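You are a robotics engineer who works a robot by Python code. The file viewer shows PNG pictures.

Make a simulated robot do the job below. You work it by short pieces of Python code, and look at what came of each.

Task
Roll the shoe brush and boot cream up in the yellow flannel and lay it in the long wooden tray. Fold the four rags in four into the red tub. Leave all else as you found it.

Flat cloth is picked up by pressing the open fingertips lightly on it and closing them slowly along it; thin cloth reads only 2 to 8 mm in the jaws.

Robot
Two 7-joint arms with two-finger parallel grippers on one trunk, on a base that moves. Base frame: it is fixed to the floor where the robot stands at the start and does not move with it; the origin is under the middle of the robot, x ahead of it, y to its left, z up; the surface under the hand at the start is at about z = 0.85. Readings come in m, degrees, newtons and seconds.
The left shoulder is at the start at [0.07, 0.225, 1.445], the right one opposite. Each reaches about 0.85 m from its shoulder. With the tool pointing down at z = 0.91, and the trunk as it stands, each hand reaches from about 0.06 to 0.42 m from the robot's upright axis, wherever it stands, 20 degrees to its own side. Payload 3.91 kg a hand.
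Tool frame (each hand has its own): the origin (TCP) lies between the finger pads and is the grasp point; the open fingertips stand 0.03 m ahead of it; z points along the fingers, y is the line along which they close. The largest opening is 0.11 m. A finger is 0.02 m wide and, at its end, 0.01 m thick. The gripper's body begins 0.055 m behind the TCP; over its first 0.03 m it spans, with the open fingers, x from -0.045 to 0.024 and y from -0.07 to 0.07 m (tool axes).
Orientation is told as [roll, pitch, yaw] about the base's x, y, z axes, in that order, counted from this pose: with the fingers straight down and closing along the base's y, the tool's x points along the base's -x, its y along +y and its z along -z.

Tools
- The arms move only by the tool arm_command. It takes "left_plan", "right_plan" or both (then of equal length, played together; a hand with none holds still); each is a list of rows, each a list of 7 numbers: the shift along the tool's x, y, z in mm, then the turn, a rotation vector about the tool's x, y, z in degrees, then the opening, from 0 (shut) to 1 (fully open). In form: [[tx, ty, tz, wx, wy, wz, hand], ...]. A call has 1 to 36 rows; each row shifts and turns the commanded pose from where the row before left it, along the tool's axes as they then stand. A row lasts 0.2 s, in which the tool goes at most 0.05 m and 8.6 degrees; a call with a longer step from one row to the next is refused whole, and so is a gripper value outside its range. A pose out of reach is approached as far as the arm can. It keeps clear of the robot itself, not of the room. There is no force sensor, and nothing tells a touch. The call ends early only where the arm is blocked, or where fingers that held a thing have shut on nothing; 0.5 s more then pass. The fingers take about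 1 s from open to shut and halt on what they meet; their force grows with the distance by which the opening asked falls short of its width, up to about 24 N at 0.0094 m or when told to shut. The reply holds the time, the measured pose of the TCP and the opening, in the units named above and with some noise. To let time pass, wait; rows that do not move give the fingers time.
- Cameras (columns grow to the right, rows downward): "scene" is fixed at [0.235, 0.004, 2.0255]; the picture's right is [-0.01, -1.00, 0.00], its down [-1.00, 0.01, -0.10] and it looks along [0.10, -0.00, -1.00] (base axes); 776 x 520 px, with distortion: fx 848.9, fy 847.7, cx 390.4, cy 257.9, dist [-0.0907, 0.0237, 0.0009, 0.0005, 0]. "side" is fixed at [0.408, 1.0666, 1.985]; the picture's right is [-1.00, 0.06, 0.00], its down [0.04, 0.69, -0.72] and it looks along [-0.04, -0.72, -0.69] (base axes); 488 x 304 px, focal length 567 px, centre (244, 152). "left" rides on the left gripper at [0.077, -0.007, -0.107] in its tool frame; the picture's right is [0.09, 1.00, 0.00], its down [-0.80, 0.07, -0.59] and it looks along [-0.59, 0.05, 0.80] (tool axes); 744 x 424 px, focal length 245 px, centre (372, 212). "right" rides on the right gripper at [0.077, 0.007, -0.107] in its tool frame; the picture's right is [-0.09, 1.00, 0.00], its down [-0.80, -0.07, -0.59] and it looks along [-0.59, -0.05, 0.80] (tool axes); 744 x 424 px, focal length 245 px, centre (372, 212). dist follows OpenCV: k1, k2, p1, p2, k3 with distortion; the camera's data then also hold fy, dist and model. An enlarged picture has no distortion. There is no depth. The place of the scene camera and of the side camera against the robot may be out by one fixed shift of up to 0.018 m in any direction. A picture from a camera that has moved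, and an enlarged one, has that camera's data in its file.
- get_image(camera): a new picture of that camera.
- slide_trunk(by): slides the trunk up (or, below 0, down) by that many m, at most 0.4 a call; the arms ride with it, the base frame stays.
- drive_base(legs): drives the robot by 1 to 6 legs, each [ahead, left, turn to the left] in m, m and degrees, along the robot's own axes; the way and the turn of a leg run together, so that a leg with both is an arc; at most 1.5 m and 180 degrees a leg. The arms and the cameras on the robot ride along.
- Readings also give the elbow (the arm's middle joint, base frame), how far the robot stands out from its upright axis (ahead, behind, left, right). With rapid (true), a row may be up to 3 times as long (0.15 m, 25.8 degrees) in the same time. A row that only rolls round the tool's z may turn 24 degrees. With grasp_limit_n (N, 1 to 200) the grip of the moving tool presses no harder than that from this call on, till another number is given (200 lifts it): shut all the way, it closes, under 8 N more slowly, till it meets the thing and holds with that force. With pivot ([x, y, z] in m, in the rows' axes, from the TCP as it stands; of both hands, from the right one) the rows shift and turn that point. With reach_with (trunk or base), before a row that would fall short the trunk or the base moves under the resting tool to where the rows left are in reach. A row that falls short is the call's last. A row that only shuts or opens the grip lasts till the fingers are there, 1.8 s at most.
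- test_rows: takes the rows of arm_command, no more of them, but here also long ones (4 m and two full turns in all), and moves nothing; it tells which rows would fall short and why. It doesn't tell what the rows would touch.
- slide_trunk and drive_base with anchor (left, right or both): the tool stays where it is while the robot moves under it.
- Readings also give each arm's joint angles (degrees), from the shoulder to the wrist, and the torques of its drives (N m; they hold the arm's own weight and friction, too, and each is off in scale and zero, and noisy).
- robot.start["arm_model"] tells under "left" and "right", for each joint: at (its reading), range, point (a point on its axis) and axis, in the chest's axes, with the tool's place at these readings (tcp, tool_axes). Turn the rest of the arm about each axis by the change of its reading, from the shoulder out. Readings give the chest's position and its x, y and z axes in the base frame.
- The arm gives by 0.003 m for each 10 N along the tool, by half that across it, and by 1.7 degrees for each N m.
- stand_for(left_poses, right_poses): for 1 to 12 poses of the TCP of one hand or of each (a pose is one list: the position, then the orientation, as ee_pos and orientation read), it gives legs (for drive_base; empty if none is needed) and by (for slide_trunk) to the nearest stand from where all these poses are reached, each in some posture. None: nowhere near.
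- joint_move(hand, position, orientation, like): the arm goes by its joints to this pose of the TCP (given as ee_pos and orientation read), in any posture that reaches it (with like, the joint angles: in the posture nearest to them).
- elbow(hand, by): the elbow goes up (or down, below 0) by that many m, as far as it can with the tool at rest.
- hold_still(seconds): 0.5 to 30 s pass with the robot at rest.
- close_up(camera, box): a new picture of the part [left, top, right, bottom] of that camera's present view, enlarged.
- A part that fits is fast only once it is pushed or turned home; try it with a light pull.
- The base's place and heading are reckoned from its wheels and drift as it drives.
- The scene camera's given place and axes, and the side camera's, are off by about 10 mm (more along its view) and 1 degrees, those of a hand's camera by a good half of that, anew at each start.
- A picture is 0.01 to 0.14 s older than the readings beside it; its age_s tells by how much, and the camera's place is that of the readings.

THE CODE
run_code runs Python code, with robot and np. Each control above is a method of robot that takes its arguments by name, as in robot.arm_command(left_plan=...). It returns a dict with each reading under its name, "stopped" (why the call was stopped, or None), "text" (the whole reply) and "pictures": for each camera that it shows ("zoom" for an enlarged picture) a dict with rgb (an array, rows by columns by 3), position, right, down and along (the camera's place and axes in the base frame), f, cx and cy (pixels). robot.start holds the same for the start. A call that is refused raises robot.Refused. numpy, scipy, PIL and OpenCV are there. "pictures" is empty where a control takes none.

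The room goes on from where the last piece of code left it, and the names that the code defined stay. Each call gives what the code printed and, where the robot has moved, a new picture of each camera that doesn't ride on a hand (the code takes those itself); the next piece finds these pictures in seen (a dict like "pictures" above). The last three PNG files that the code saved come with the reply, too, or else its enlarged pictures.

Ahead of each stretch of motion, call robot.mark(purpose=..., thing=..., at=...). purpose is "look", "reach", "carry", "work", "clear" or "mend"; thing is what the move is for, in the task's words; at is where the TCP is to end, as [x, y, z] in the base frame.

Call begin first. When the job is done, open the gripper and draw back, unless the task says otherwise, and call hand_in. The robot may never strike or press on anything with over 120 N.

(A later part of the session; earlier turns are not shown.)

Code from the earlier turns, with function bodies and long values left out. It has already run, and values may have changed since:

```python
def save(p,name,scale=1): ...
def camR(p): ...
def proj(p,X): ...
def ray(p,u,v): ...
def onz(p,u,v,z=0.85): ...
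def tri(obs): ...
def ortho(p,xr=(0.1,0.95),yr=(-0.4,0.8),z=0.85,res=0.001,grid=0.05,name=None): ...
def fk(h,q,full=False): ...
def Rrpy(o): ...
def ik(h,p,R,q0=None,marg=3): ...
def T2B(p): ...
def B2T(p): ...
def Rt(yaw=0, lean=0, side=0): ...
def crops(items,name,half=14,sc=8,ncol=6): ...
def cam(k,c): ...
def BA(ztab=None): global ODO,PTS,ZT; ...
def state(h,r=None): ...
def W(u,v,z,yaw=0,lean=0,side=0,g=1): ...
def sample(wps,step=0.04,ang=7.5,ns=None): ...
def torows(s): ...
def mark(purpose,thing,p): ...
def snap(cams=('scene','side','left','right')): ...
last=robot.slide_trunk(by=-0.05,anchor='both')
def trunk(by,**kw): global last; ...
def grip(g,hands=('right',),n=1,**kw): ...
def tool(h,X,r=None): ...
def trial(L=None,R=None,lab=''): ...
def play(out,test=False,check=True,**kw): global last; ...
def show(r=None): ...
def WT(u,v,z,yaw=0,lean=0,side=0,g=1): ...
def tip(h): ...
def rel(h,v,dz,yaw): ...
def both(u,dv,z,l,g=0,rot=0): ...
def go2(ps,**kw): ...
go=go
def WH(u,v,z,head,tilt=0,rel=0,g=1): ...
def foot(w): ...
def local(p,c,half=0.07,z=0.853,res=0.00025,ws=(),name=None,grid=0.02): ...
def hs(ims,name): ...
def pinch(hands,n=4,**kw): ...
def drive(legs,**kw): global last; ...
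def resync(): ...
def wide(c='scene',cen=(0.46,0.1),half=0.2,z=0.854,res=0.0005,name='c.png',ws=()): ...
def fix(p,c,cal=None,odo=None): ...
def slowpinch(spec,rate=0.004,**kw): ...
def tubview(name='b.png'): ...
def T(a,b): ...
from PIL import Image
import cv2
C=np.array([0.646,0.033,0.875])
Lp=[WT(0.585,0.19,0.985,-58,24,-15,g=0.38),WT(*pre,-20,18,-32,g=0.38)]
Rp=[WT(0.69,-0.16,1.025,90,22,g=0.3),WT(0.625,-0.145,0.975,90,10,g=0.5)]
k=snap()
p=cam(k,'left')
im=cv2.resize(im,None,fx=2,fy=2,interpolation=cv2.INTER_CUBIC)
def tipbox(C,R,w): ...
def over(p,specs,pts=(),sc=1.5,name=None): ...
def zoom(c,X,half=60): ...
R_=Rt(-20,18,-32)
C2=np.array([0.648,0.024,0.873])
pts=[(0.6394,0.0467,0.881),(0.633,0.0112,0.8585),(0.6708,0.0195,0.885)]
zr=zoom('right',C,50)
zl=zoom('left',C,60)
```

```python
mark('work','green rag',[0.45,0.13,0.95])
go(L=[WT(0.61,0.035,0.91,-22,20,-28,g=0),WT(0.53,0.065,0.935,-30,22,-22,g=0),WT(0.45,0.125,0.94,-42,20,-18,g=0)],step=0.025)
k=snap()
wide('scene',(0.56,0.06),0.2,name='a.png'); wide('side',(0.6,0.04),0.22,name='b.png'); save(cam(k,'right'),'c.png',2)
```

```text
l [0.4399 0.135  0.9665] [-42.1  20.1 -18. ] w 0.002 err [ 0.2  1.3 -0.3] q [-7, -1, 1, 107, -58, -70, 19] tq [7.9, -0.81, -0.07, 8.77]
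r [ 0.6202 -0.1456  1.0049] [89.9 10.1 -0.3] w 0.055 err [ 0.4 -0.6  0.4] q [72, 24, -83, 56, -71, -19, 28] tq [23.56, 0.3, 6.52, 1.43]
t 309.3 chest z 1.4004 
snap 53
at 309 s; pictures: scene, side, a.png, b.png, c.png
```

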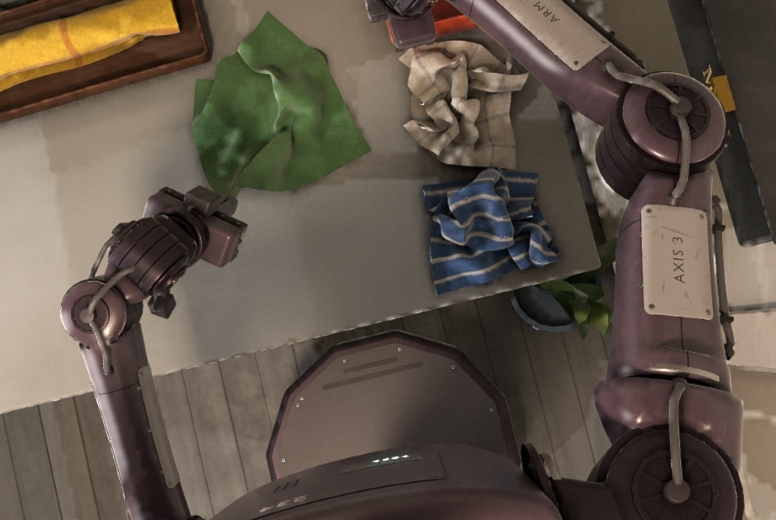

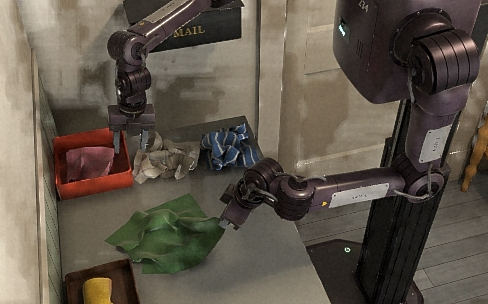

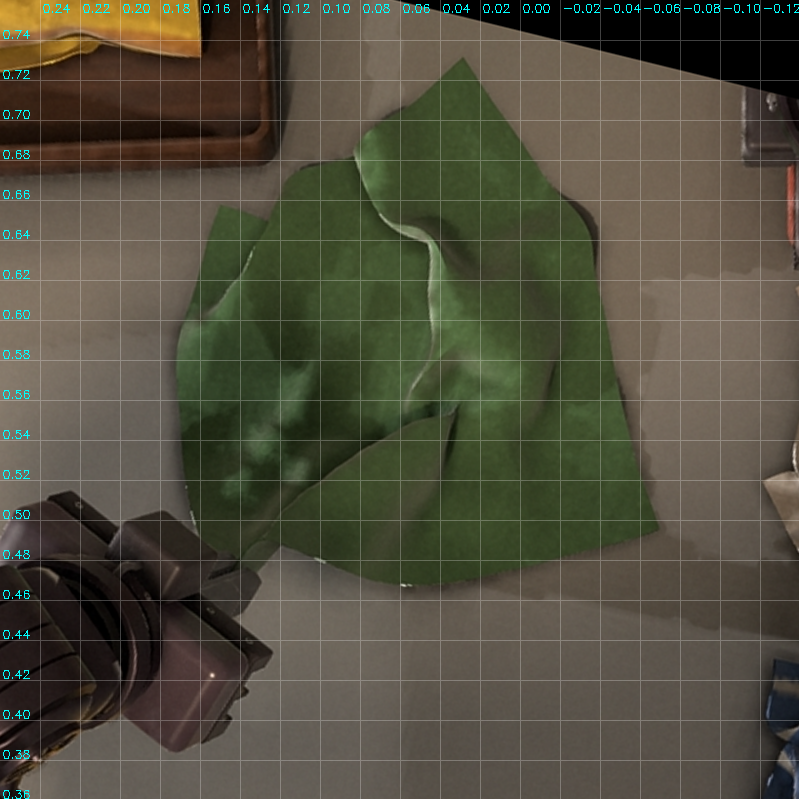

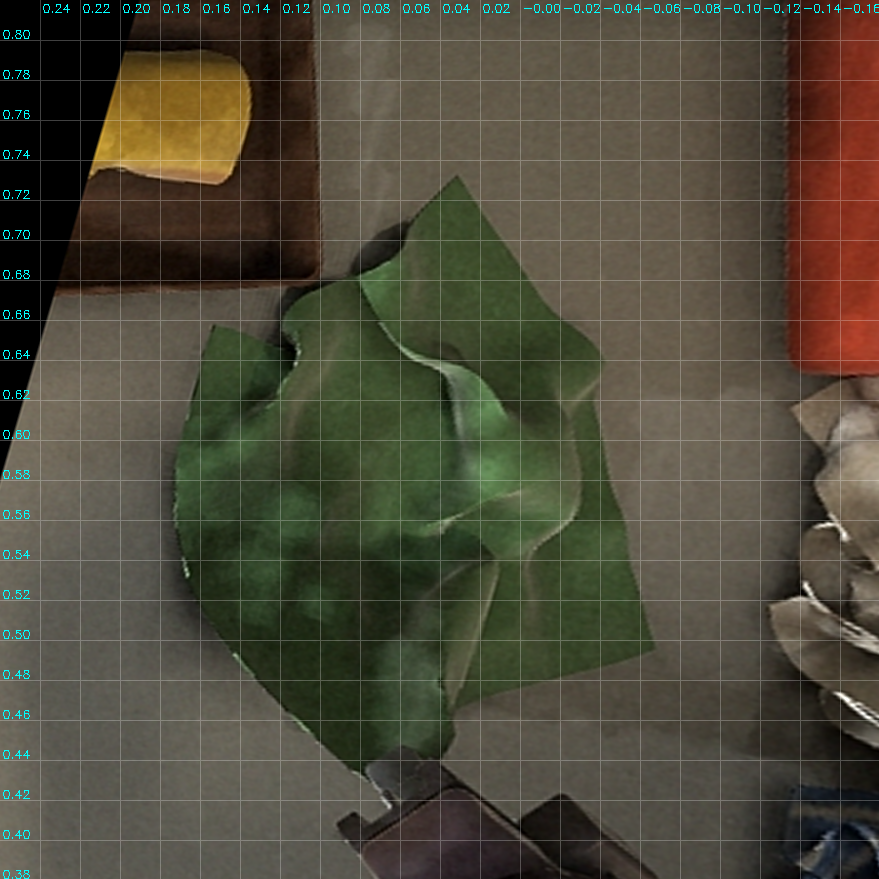

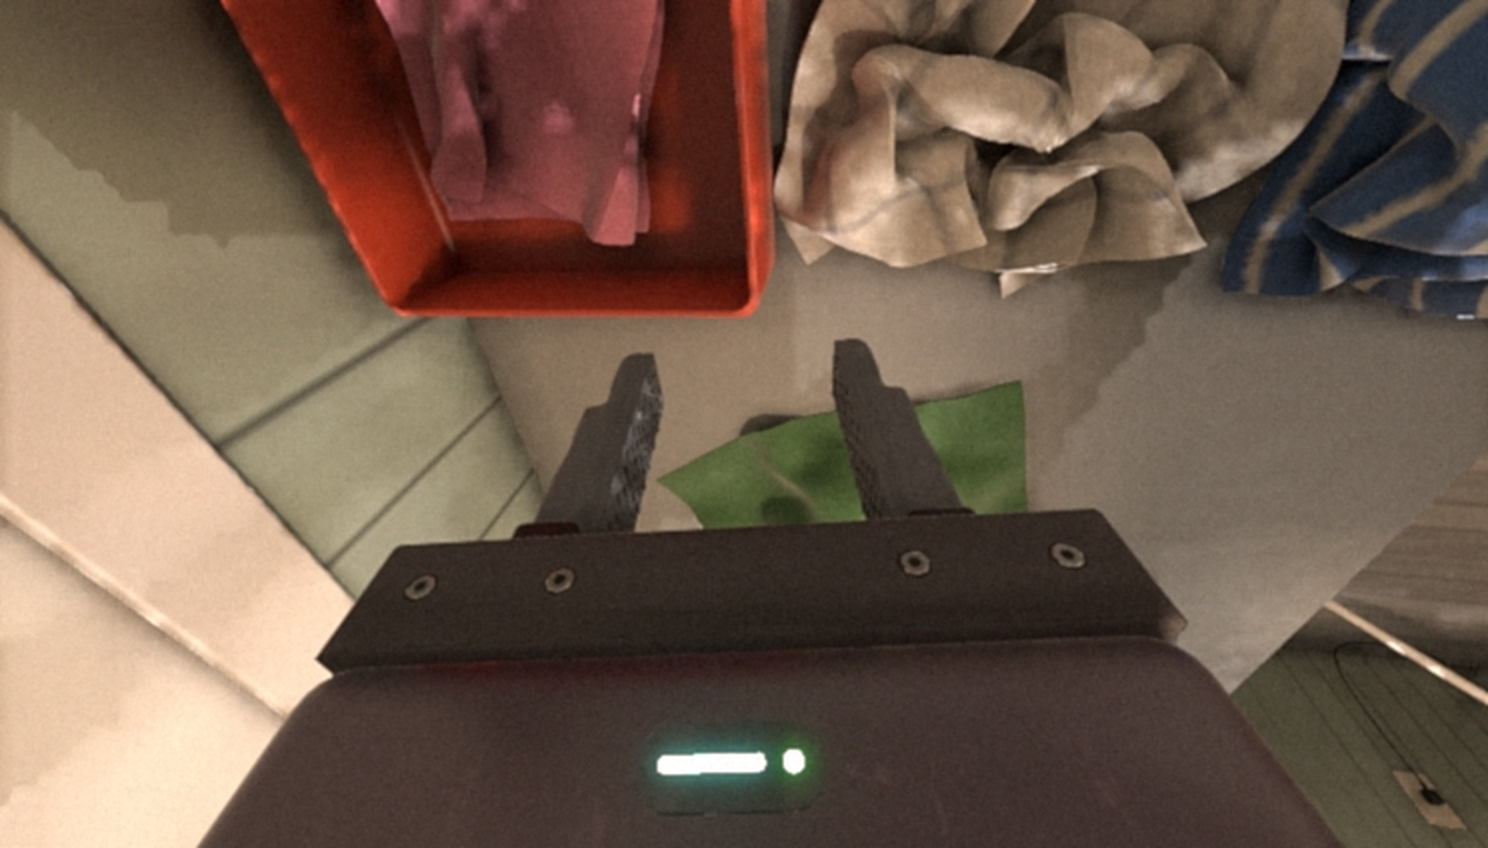

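```python
D=np.array([0.495,-0.068]); hd=58
cD=D+0.018*np.array([np.cos(np.radians(hd)),np.sin(np.radians(hd))])
mark('reach','green rag',[*cD,0.88])
go(R=[WT(0.55,-0.085,0.935,72,4,g=0.5),WT(*cD,0.872,hd,0,g=0.5)],step=0.035)
print(B2T(last['right_elbow']))
k=snap()
local(cam(k,'right'),cD,half=0.06,ws=[WT(*cD,0.8502,hd,0,g=0.5)],name='a.png');
```

```text
l [0.4398 0.1353 0.9668] [-42.1  20.1 -18. ] w 0.002 err [ 0.1  1.6 -0. ] q [-7, -1, 1, 107, -58, -70, 19] tq [7.94, -1.57, -0.13, 8.85]
r [ 0.5052 -0.0535  0.9024] [58.1 -0.1 -0.3] w 0.055 err [ 0.7 -0.7  0.4] q [57, 15, -79, 58, -73, -28, 68] tq [19.79, -0.49, 6.2, 3.26]
t 311.7 chest z 1.4004 
[ 0.31268224 -0.25767774  1.243     ]
snap 54
at 312 s; pictures: scene, side, a.png
```

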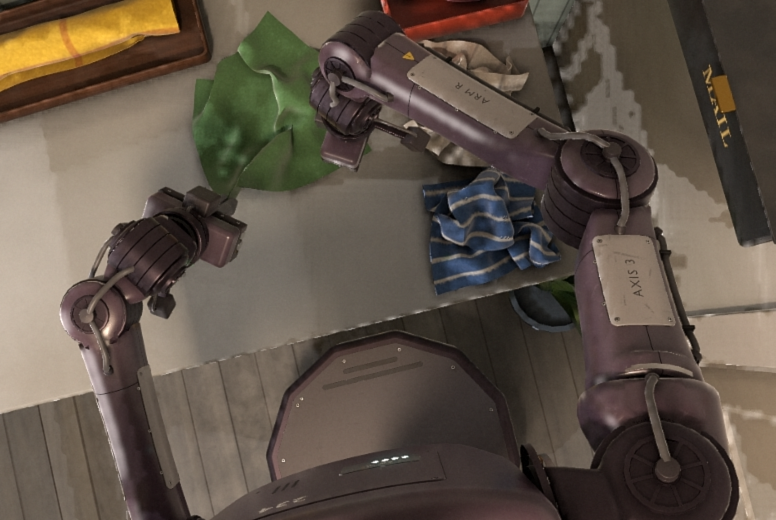

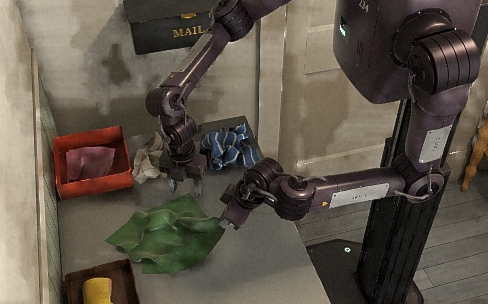

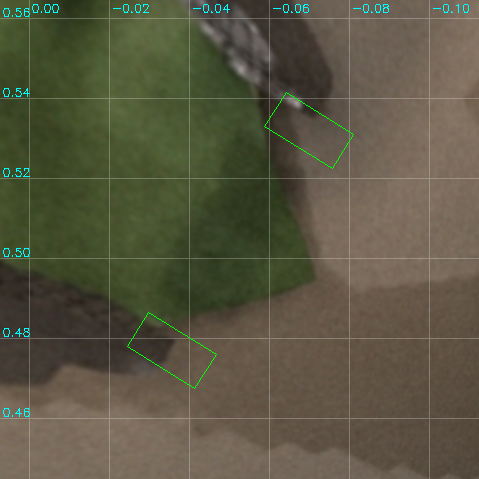

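```python
cD=np.array([0.5025,-0.0555])
go(R=[WT(*cD,0.8502,hd,0,g=0.52)],step=0.008)
pinch(['right'],n=2)
zl=zoom('right',[*cD,0.86],60); over(zl,[],name='a.png');
```

```text
l [0.4395 0.1351 0.967 ] [-42.1  20.1 -18.1] w 0.002 err [-0.3  1.4  0.2] q [-7, -1, 1, 107, -58, -70, 19] tq [8.33, -0.68, -0.28, 8.47]
r [ 0.5028 -0.0567  0.8816] [58.  -0.2 -0.3] w 0.0577 err [ 0.3 -1.2  1.4] q [56, 14, -80, 56, -70, -27, 65] tq [18.42, -1.66, 5.35, 2.7]
t 312.8 chest z 1.4005 
l [0.4397 0.1352 0.9669] [-42.1  20.1 -18.1] w 0.002 err [-0.   1.5  0.1] q [-7, -1, 1, 107, -58, -70, 19] tq [8.1, -1.41, 0.01, 8.88]
r [ 0.5026 -0.056   0.8815] [58.1 -0.   0.1] w 0.0027 err [ 0.1 -0.5  1.3] q [55, 15, -80, 56, -70, -27, 65] tq [18.8, -0.16, 5.13, 2.64]
t 318.6 chest z 1.4004
at 319 s; pictures: scene, side, a.png
```

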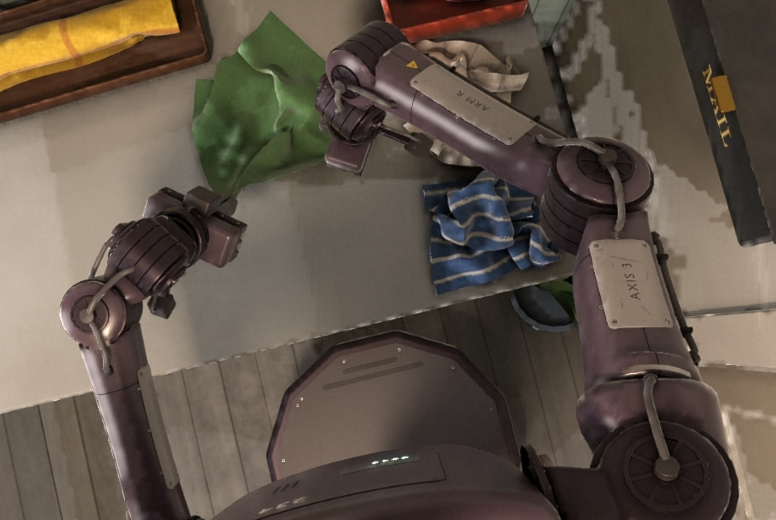

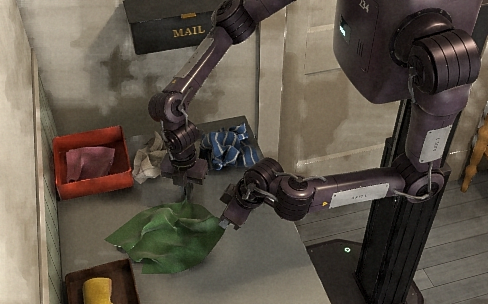

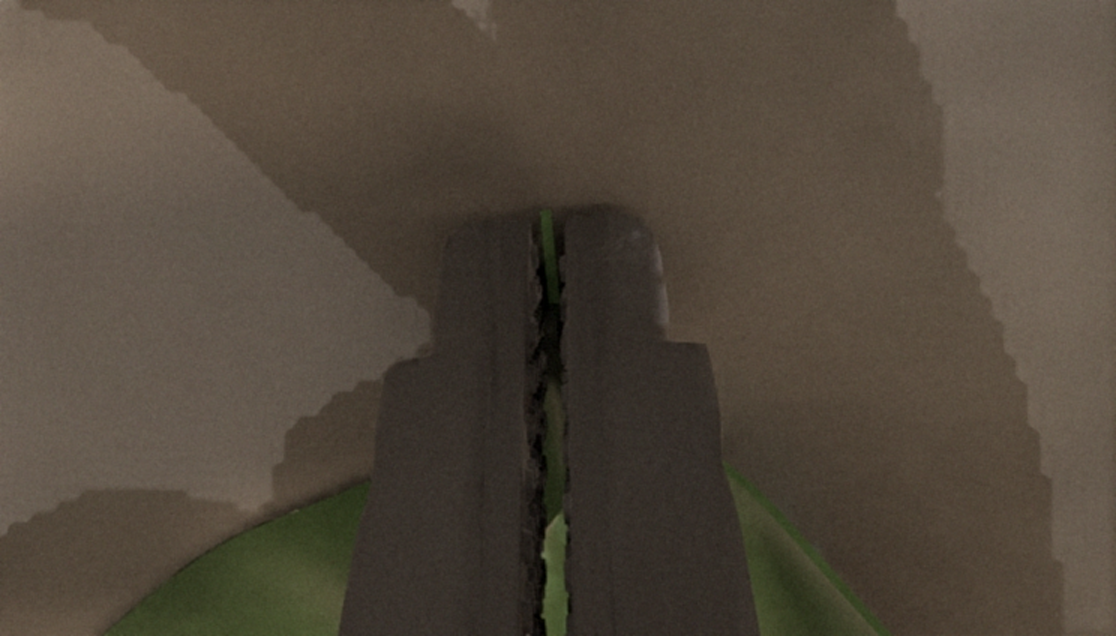

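```python
print(WH(0.6,0.1,1.1,35,30,90,0))
def frame(O,al):
    f=np.array([np.cos(np.radians(al)),np.sin(np.radians(al))]); l=np.array([-f[1],f[0]])
    return lambda a,b: np.array(O)+a*f+b*l
def pair(F,al,a,z,lean,sep,g=0,b=0):
    return WH(*F(a,b+sep/2),z,al,lean,-90,g), WH(*F(a,b-sep/2),z,al,lean,90,g)
al=35; F=frame((0.59,0.16),al); sep=0.222
hangL,hangR=pair(F,al,0,1.125,30,sep)
midL=WT(0.475,0.185,1.02,-48,24,-2,g=0); midR=WT(0.565,-0.005,0.99,92,14,6,g=0)
lay=[pair(F,al,a,z,le,sep) for a,z,le in [(0.008,1.095,30),(-0.04,1.068,29),(-0.115,1.02,26),(-0.195,0.968,17),(-0.25,0.935,8)]]
print(np.round(hangL,3),np.round(hangR,3)); print(np.round(lay[-1],3))
go(L=[midL,hangL]+[x[0] for x in lay],R=[midR,hangR]+[x[1] for x in lay],test=True,step=0.05,ang=8.5)
save(zoom('side',[*cD,0.87],30),'a.png',2)
```

```text
[  0.58771272   0.09139635   1.12598076 128.9565794   24.17820396  18.32252183   0.        ]
[  0.514   0.242   1.151 -51.043  24.178  18.323   0.   ] [  0.641   0.06    1.151 128.957  24.178  18.323   0.   ]
[[  0.318   0.105   0.965 -54.736   6.546   4.609   0.   ]
 [  0.445  -0.077   0.965 125.264   6.546   4.609   0.   ]]
20 rows: every row is in reach
at 319 s; pictures: scene, side, a.png
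```

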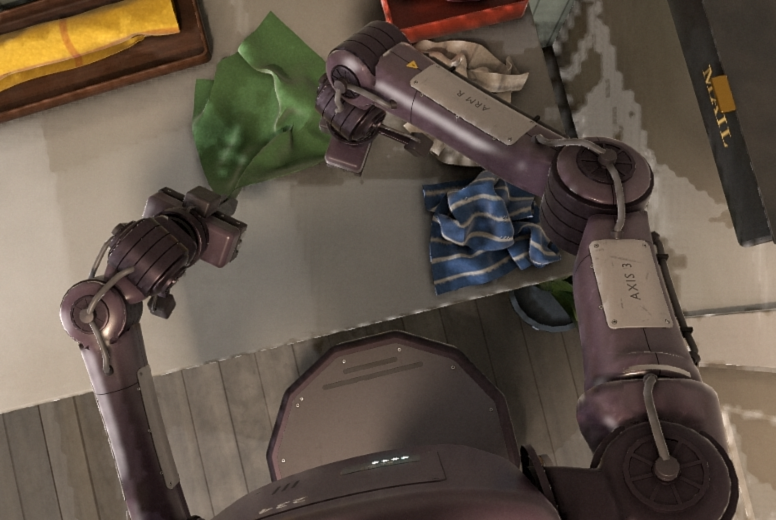

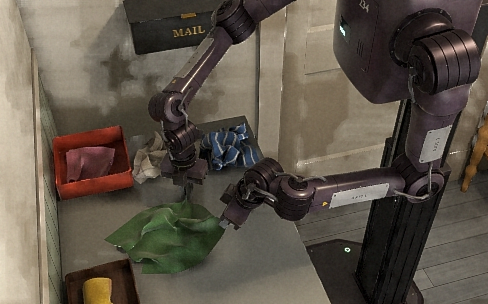

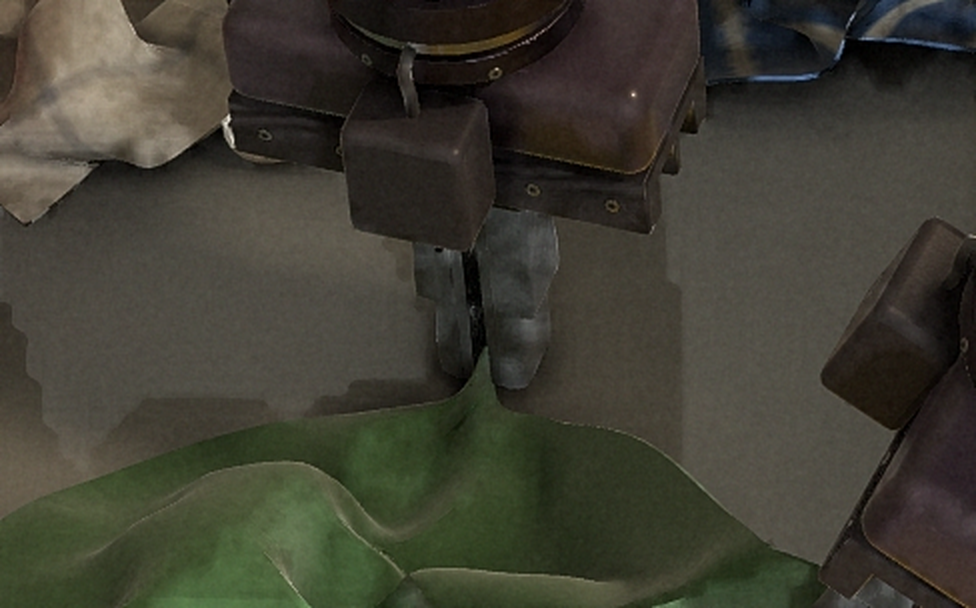

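```python
mark('work','green rag',hangR[:3])
go(L=[WT(0.452,0.135,0.955,-43,21,-14,g=0),midL,hangL],R=[WT(0.508,-0.052,0.885,62,2,0,g=0),midR,hangR],step=0.035)
print(B2T(last['right_elbow']))
k=snap()
save(zoom('side',[0.58,0.15,1.0],75),'a.png',2); save(cam(k,'left'),'b.png',1.5); save(cam(k,'right'),'c.png',1.5)
```

```text
l [0.5139 0.2435 1.15  ] [-50.7  24.1  18.5] w 0.002 err [-0.1  1.2 -1. ] q [109, 37, -116, 110, -80, -20, 108] tq [15.74, -1.43, 7.68, -0.98]
r [0.6407 0.0608 1.1509] [129.   24.4  18.2] w 0.0027 err [-0.7  0.3 -0.1] q [83, 14, -82, 68, -64, -17, 12] tq [23.42, 0.65, 7.88, 1.36]
t 324.8 chest z 1.4004 
[ 0.35784793 -0.24845494  1.368     ]
snap 55
at 325 s; pictures: scene, side, a.png, b.png, c.png
```

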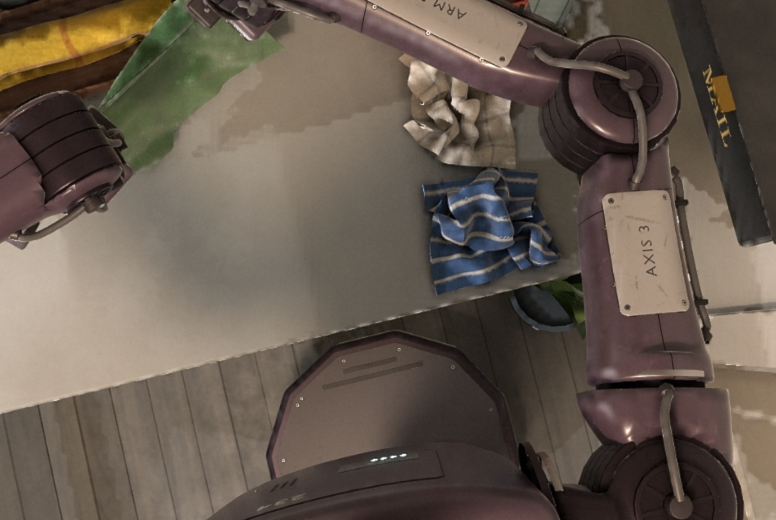

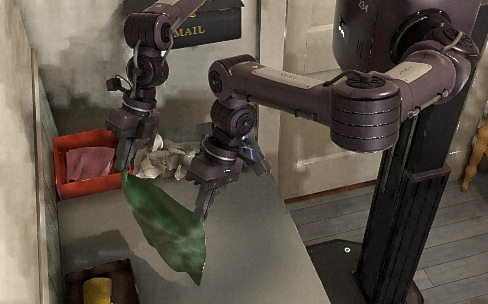

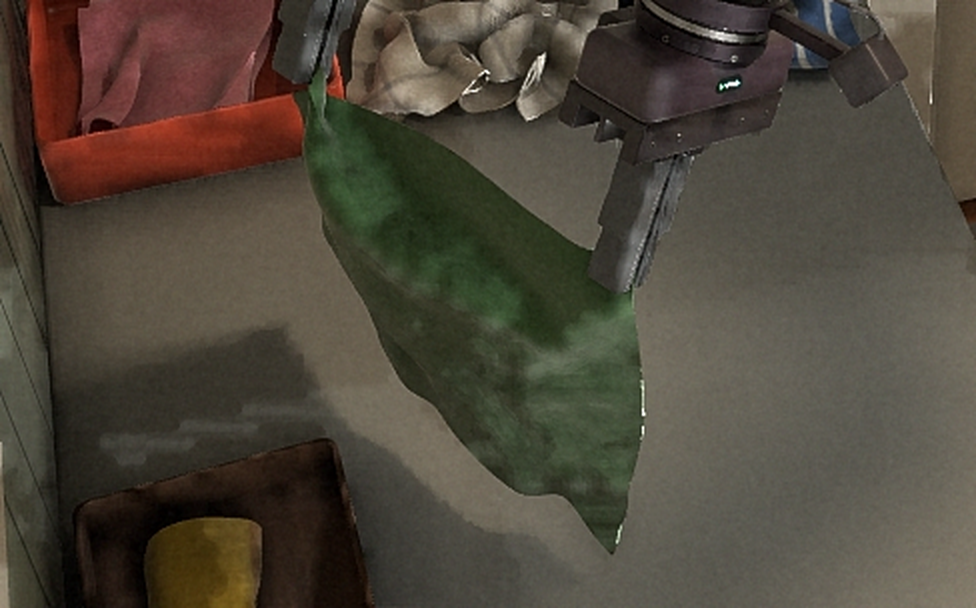

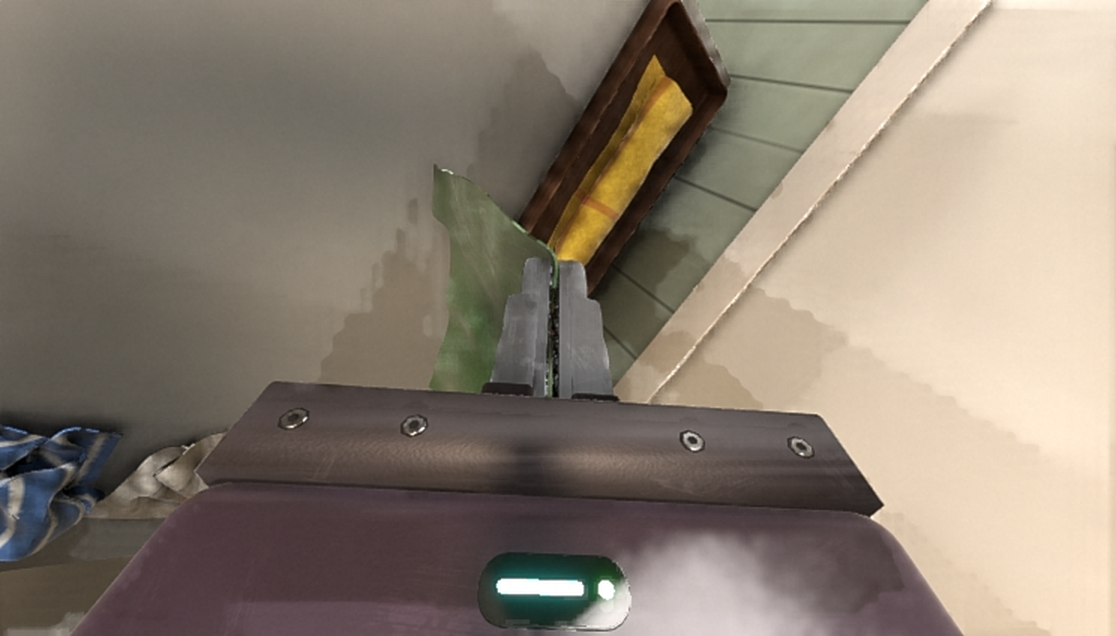

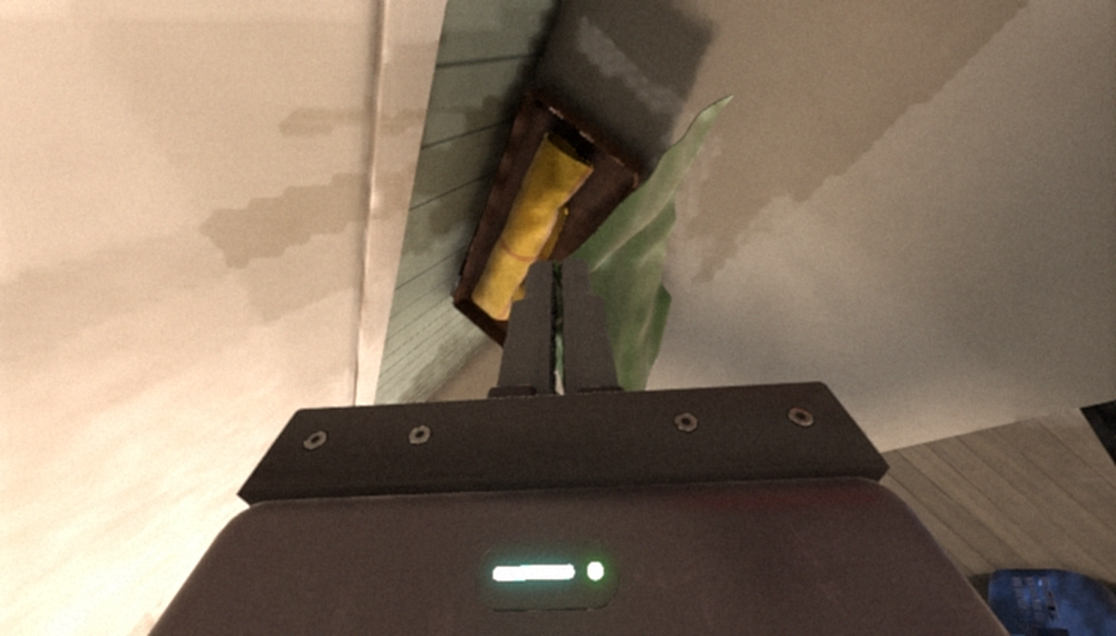

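```python
zd=zoom('side',[0.58,0.15,1.0],75)
print(tri([(zd,612/2,553/2),(cam(k,'left'),435/1.5,166/1.5)]))
print(tri([(cam(k,'scene'),284,48),(cam(k,'right'),732/1.5,97/1.5)]))
z3=zoom('scene',[0.58,0.15,1.0],100); save(z3,'a.png',1.5)
print(tip('left'),tip('right'))
```

```text
(array([0.54173049, 0.24698523, 0.88967232]), [0.0024, 0.0024])
(array([0.65468359, 0.01768382, 0.89958647]), [0.0025, 0.0025])
[0.52633302 0.25092588 1.125     ] [0.65366698 0.06907412 1.125     ]
at 328 s; pictures: a.png
```

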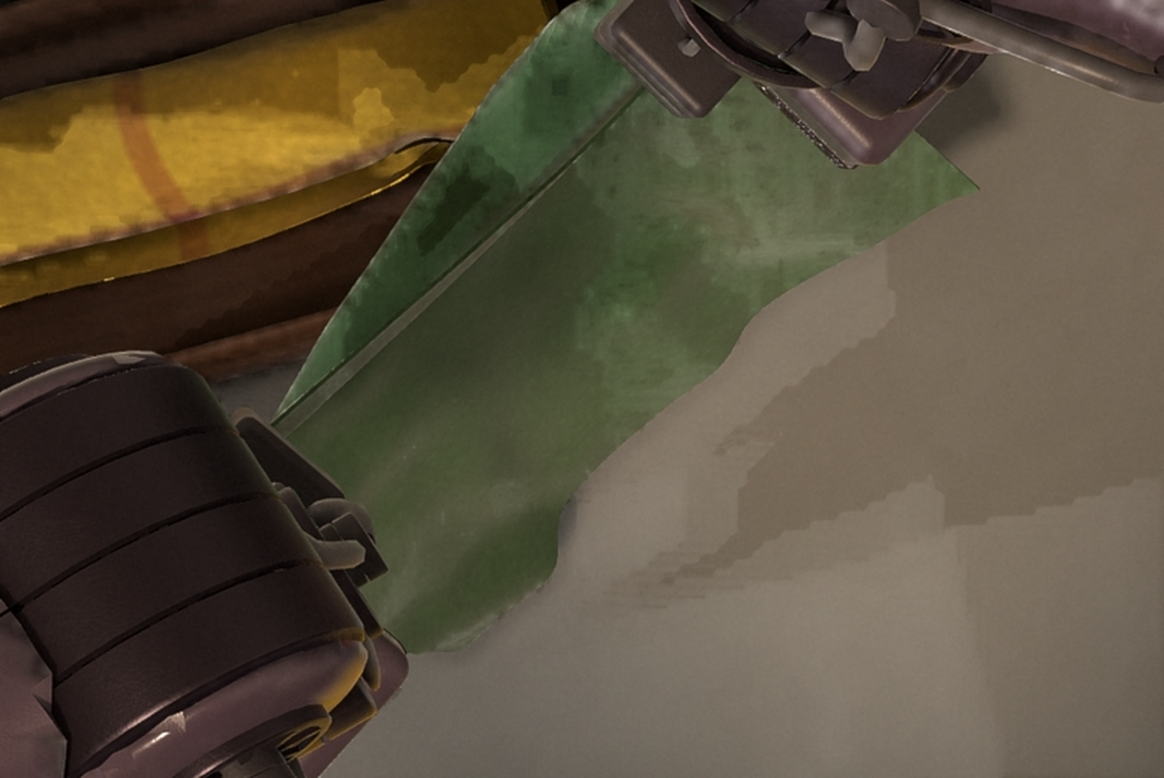

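```python
sep=0.227
lay=[pair(F,al,a,z,le,sep) for a,z,le in [(0.008,1.095,30),(-0.04,1.062,29),(-0.115,1.016,26),(-0.19,0.966,17),(-0.24,0.935,8)]]
mark('work','green rag',lay[-1][1][:3])
go(L=[x[0] for x in lay],R=[x[1] for x in lay],step=0.022)
print(B2T(last['right_elbow']))
k=snap()
wide('scene',(0.47,0.08),0.2,name='a.png'); wide('side',(0.47,0.08),0.2,name='b.png');
```

```text
l [0.3248 0.1149 0.9643] [-54.7   6.6   4.7] w 0.002 err [-0.1  2.  -0.4] q [86, 20, -123, 115, -65, -24, 128] tq [13.92, -0.55, 6.19, 2.82]
r [ 0.4551 -0.0726  0.965 ] [125.    6.4   4.5] w 0.0027 err [0.  0.4 0.3] q [66, 34, -91, 94, -69, -24, 20] tq [18.55, 1.62, 7.49, 2.38]
t 331.8 chest z 1.4009 
[ 0.30151922 -0.34743512  1.293     ]
snap 56
at 332 s; pictures: scene, side, a.png, b.png
```

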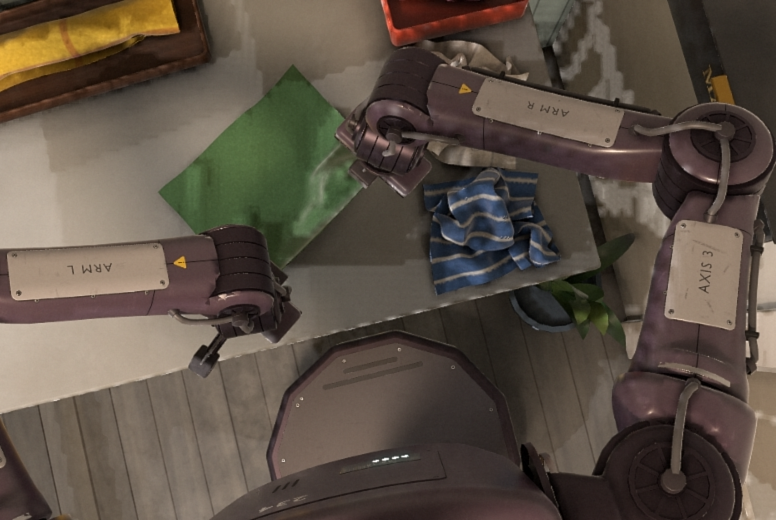

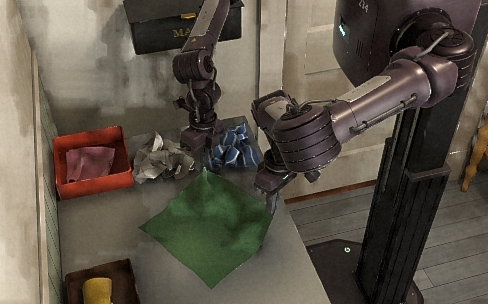

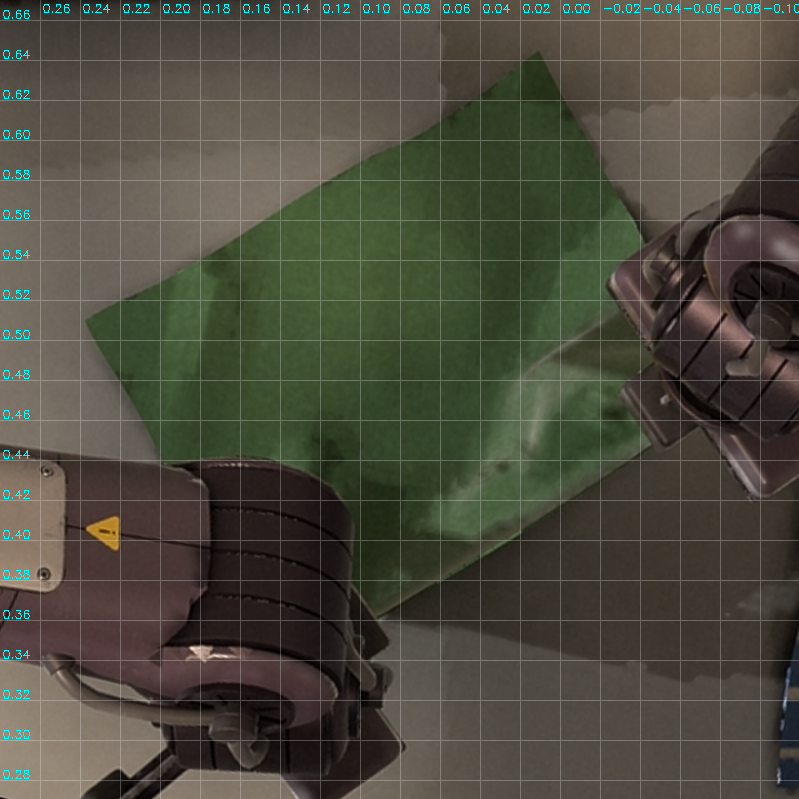

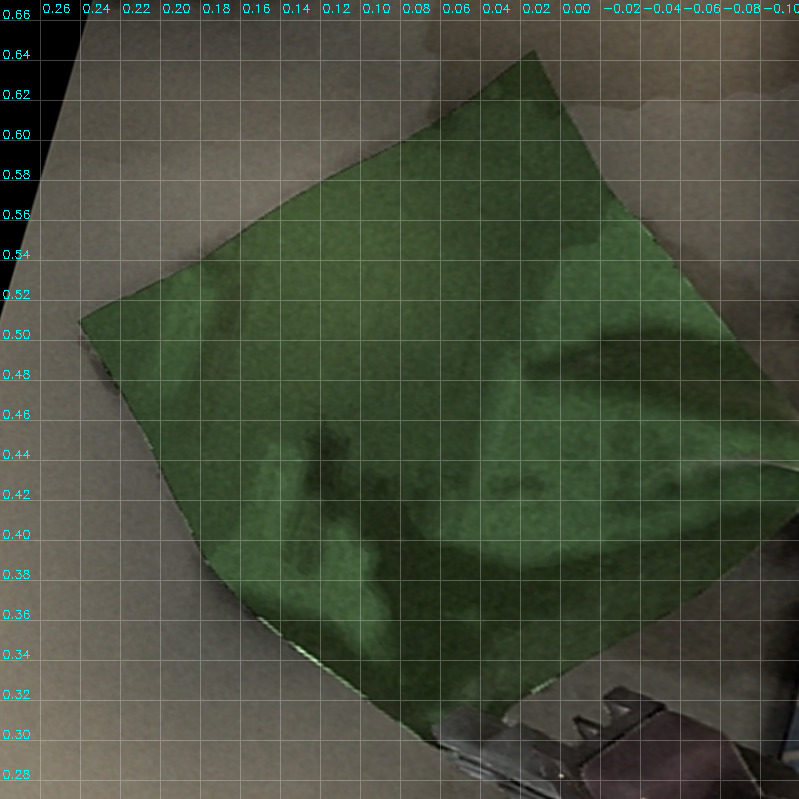

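```python
al=30.6; F2=frame((0.577,0.1245),al); sep=0.231
def pr(a,z,le,da=0,g=0,so=0,lr=None):
    return WH(*F2(a-da,sep/2+so+0.002),z,al,le,-90,g), WH(*F2(a,-sep/2-so+0.002),z,al,le if lr is None else lr,90,g)
arc=[pr(-0.175,0.95,6),pr(-0.125,0.957,5,0.002),pr(-0.068,0.936,4,0.005,lr=9),pr(-0.028,0.895,2,0.008,lr=13),pr(-0.013,0.872,0,0.009,lr=14)]
fin=pr(-0.008,0.858,0,0.010,lr=14)
go(L=[x[0] for x in arc]+[fin[0]],R=[x[1] for x in arc]+[fin[1]],test=True,step=0.022)
```

```text
15 rows: every row is in reach
at 332 s; pictures: scene, side
```

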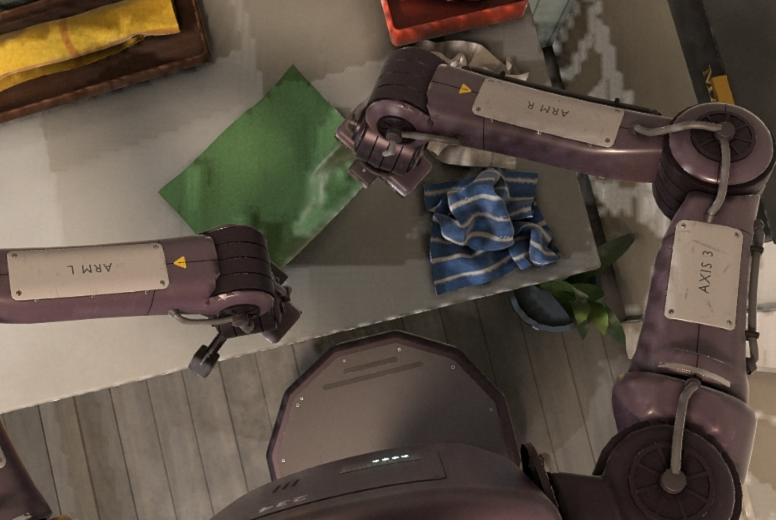

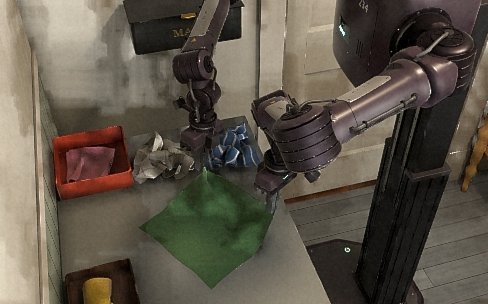

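```python
arc=[pr(-0.175,0.95,6),pr(-0.125,0.957,3,0.002,lr=6),pr(-0.068,0.936,-2,0.005,lr=9),pr(-0.028,0.895,-7,0.008,lr=13),pr(-0.013,0.870,-10,0.009,lr=14)]
mark('work','green rag',arc[-1][1][:3])
go(L=[x[0] for x in arc],R=[x[1] for x in arc],step=0.022)
k=snap()
wide('side',(0.52,0.09),0.17,name='a.png')
save(zoom('left',tip('left'),70),'b.png',1.3); save(zoom('right',tip('right'),70),'c.png',1.3)
```

```text
l [0.5033 0.2188 0.8996] [-59.   -8.4  -5.1] w 0.002 err [0.6 1.7 0.1] q [80, 24, -124, 65, -54, 16, 76] tq [18.44, 0.31, 5.19, -0.32]
r [0.6201 0.0187 0.8985] [121.4  11.7   7. ] w 0.0027 err [ 2.7  2.2 -0.6] q [65, -8, -96, 20, -52, -5, -4] tq [23.55, -1.88, 3.04, 0.35]
t 335.4 chest z 1.3995 
snap 57
at 335 s; pictures: scene, side, a.png, b.png, c.png
```

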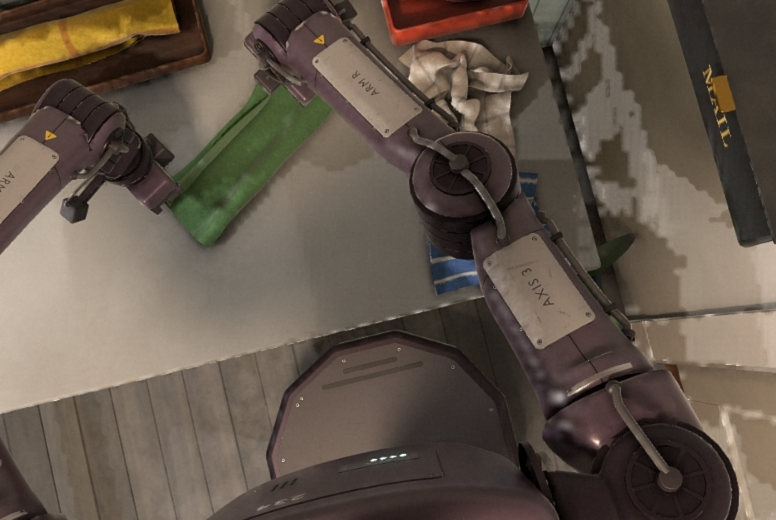

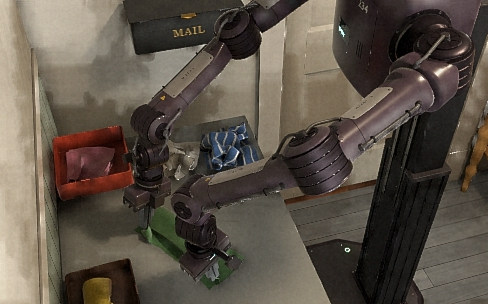

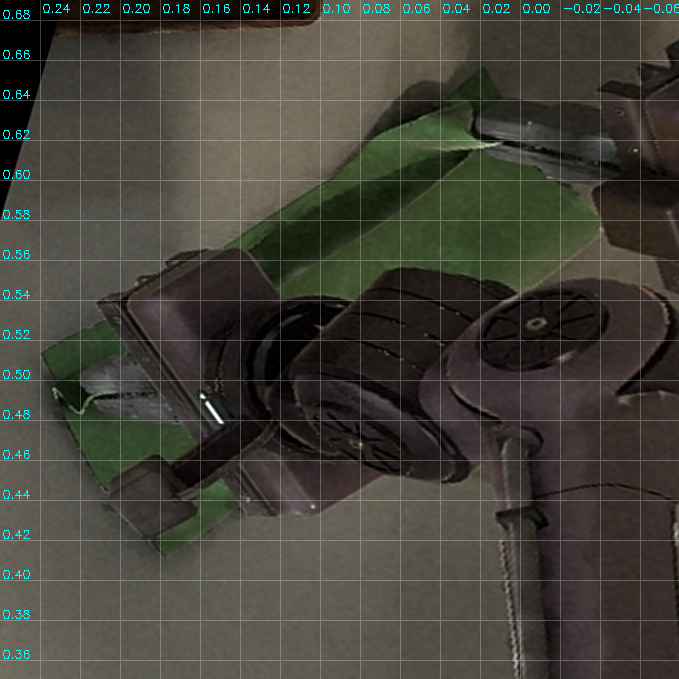

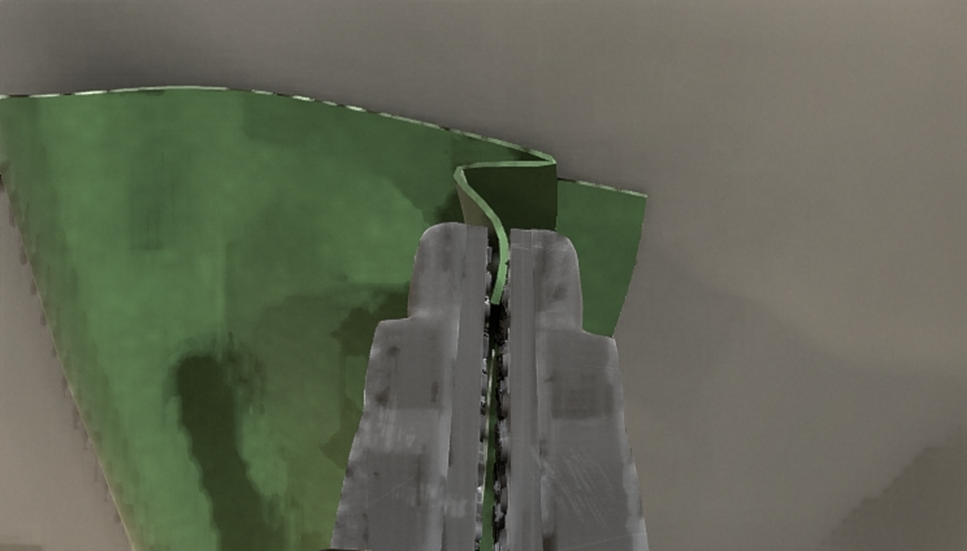

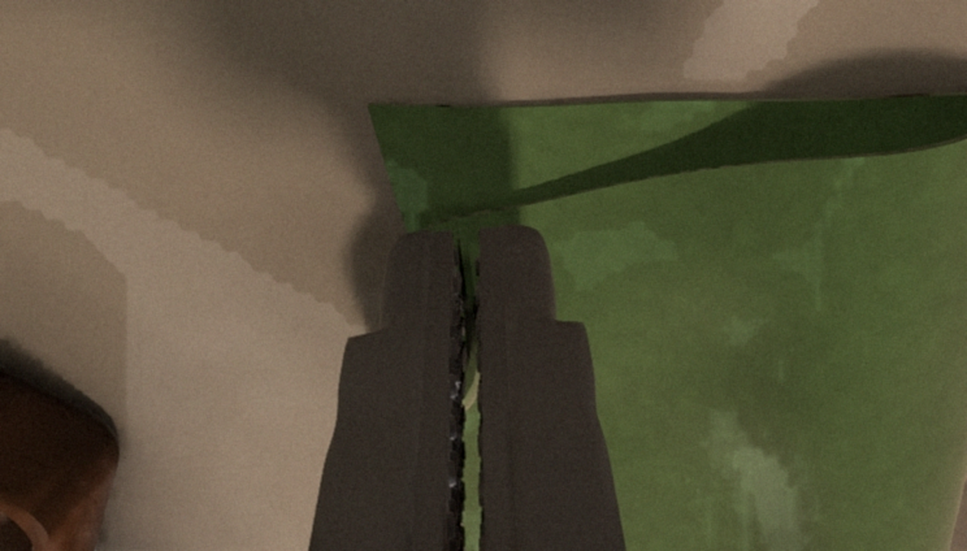

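```python
wide('scene',(0.52,0.09),0.17,name='a.png')
save(cam(k,'left'),'b.png',2); save(cam(k,'right'),'c.png',2)
```

```text
at 335 s; pictures: a.png, b.png, c.png
```

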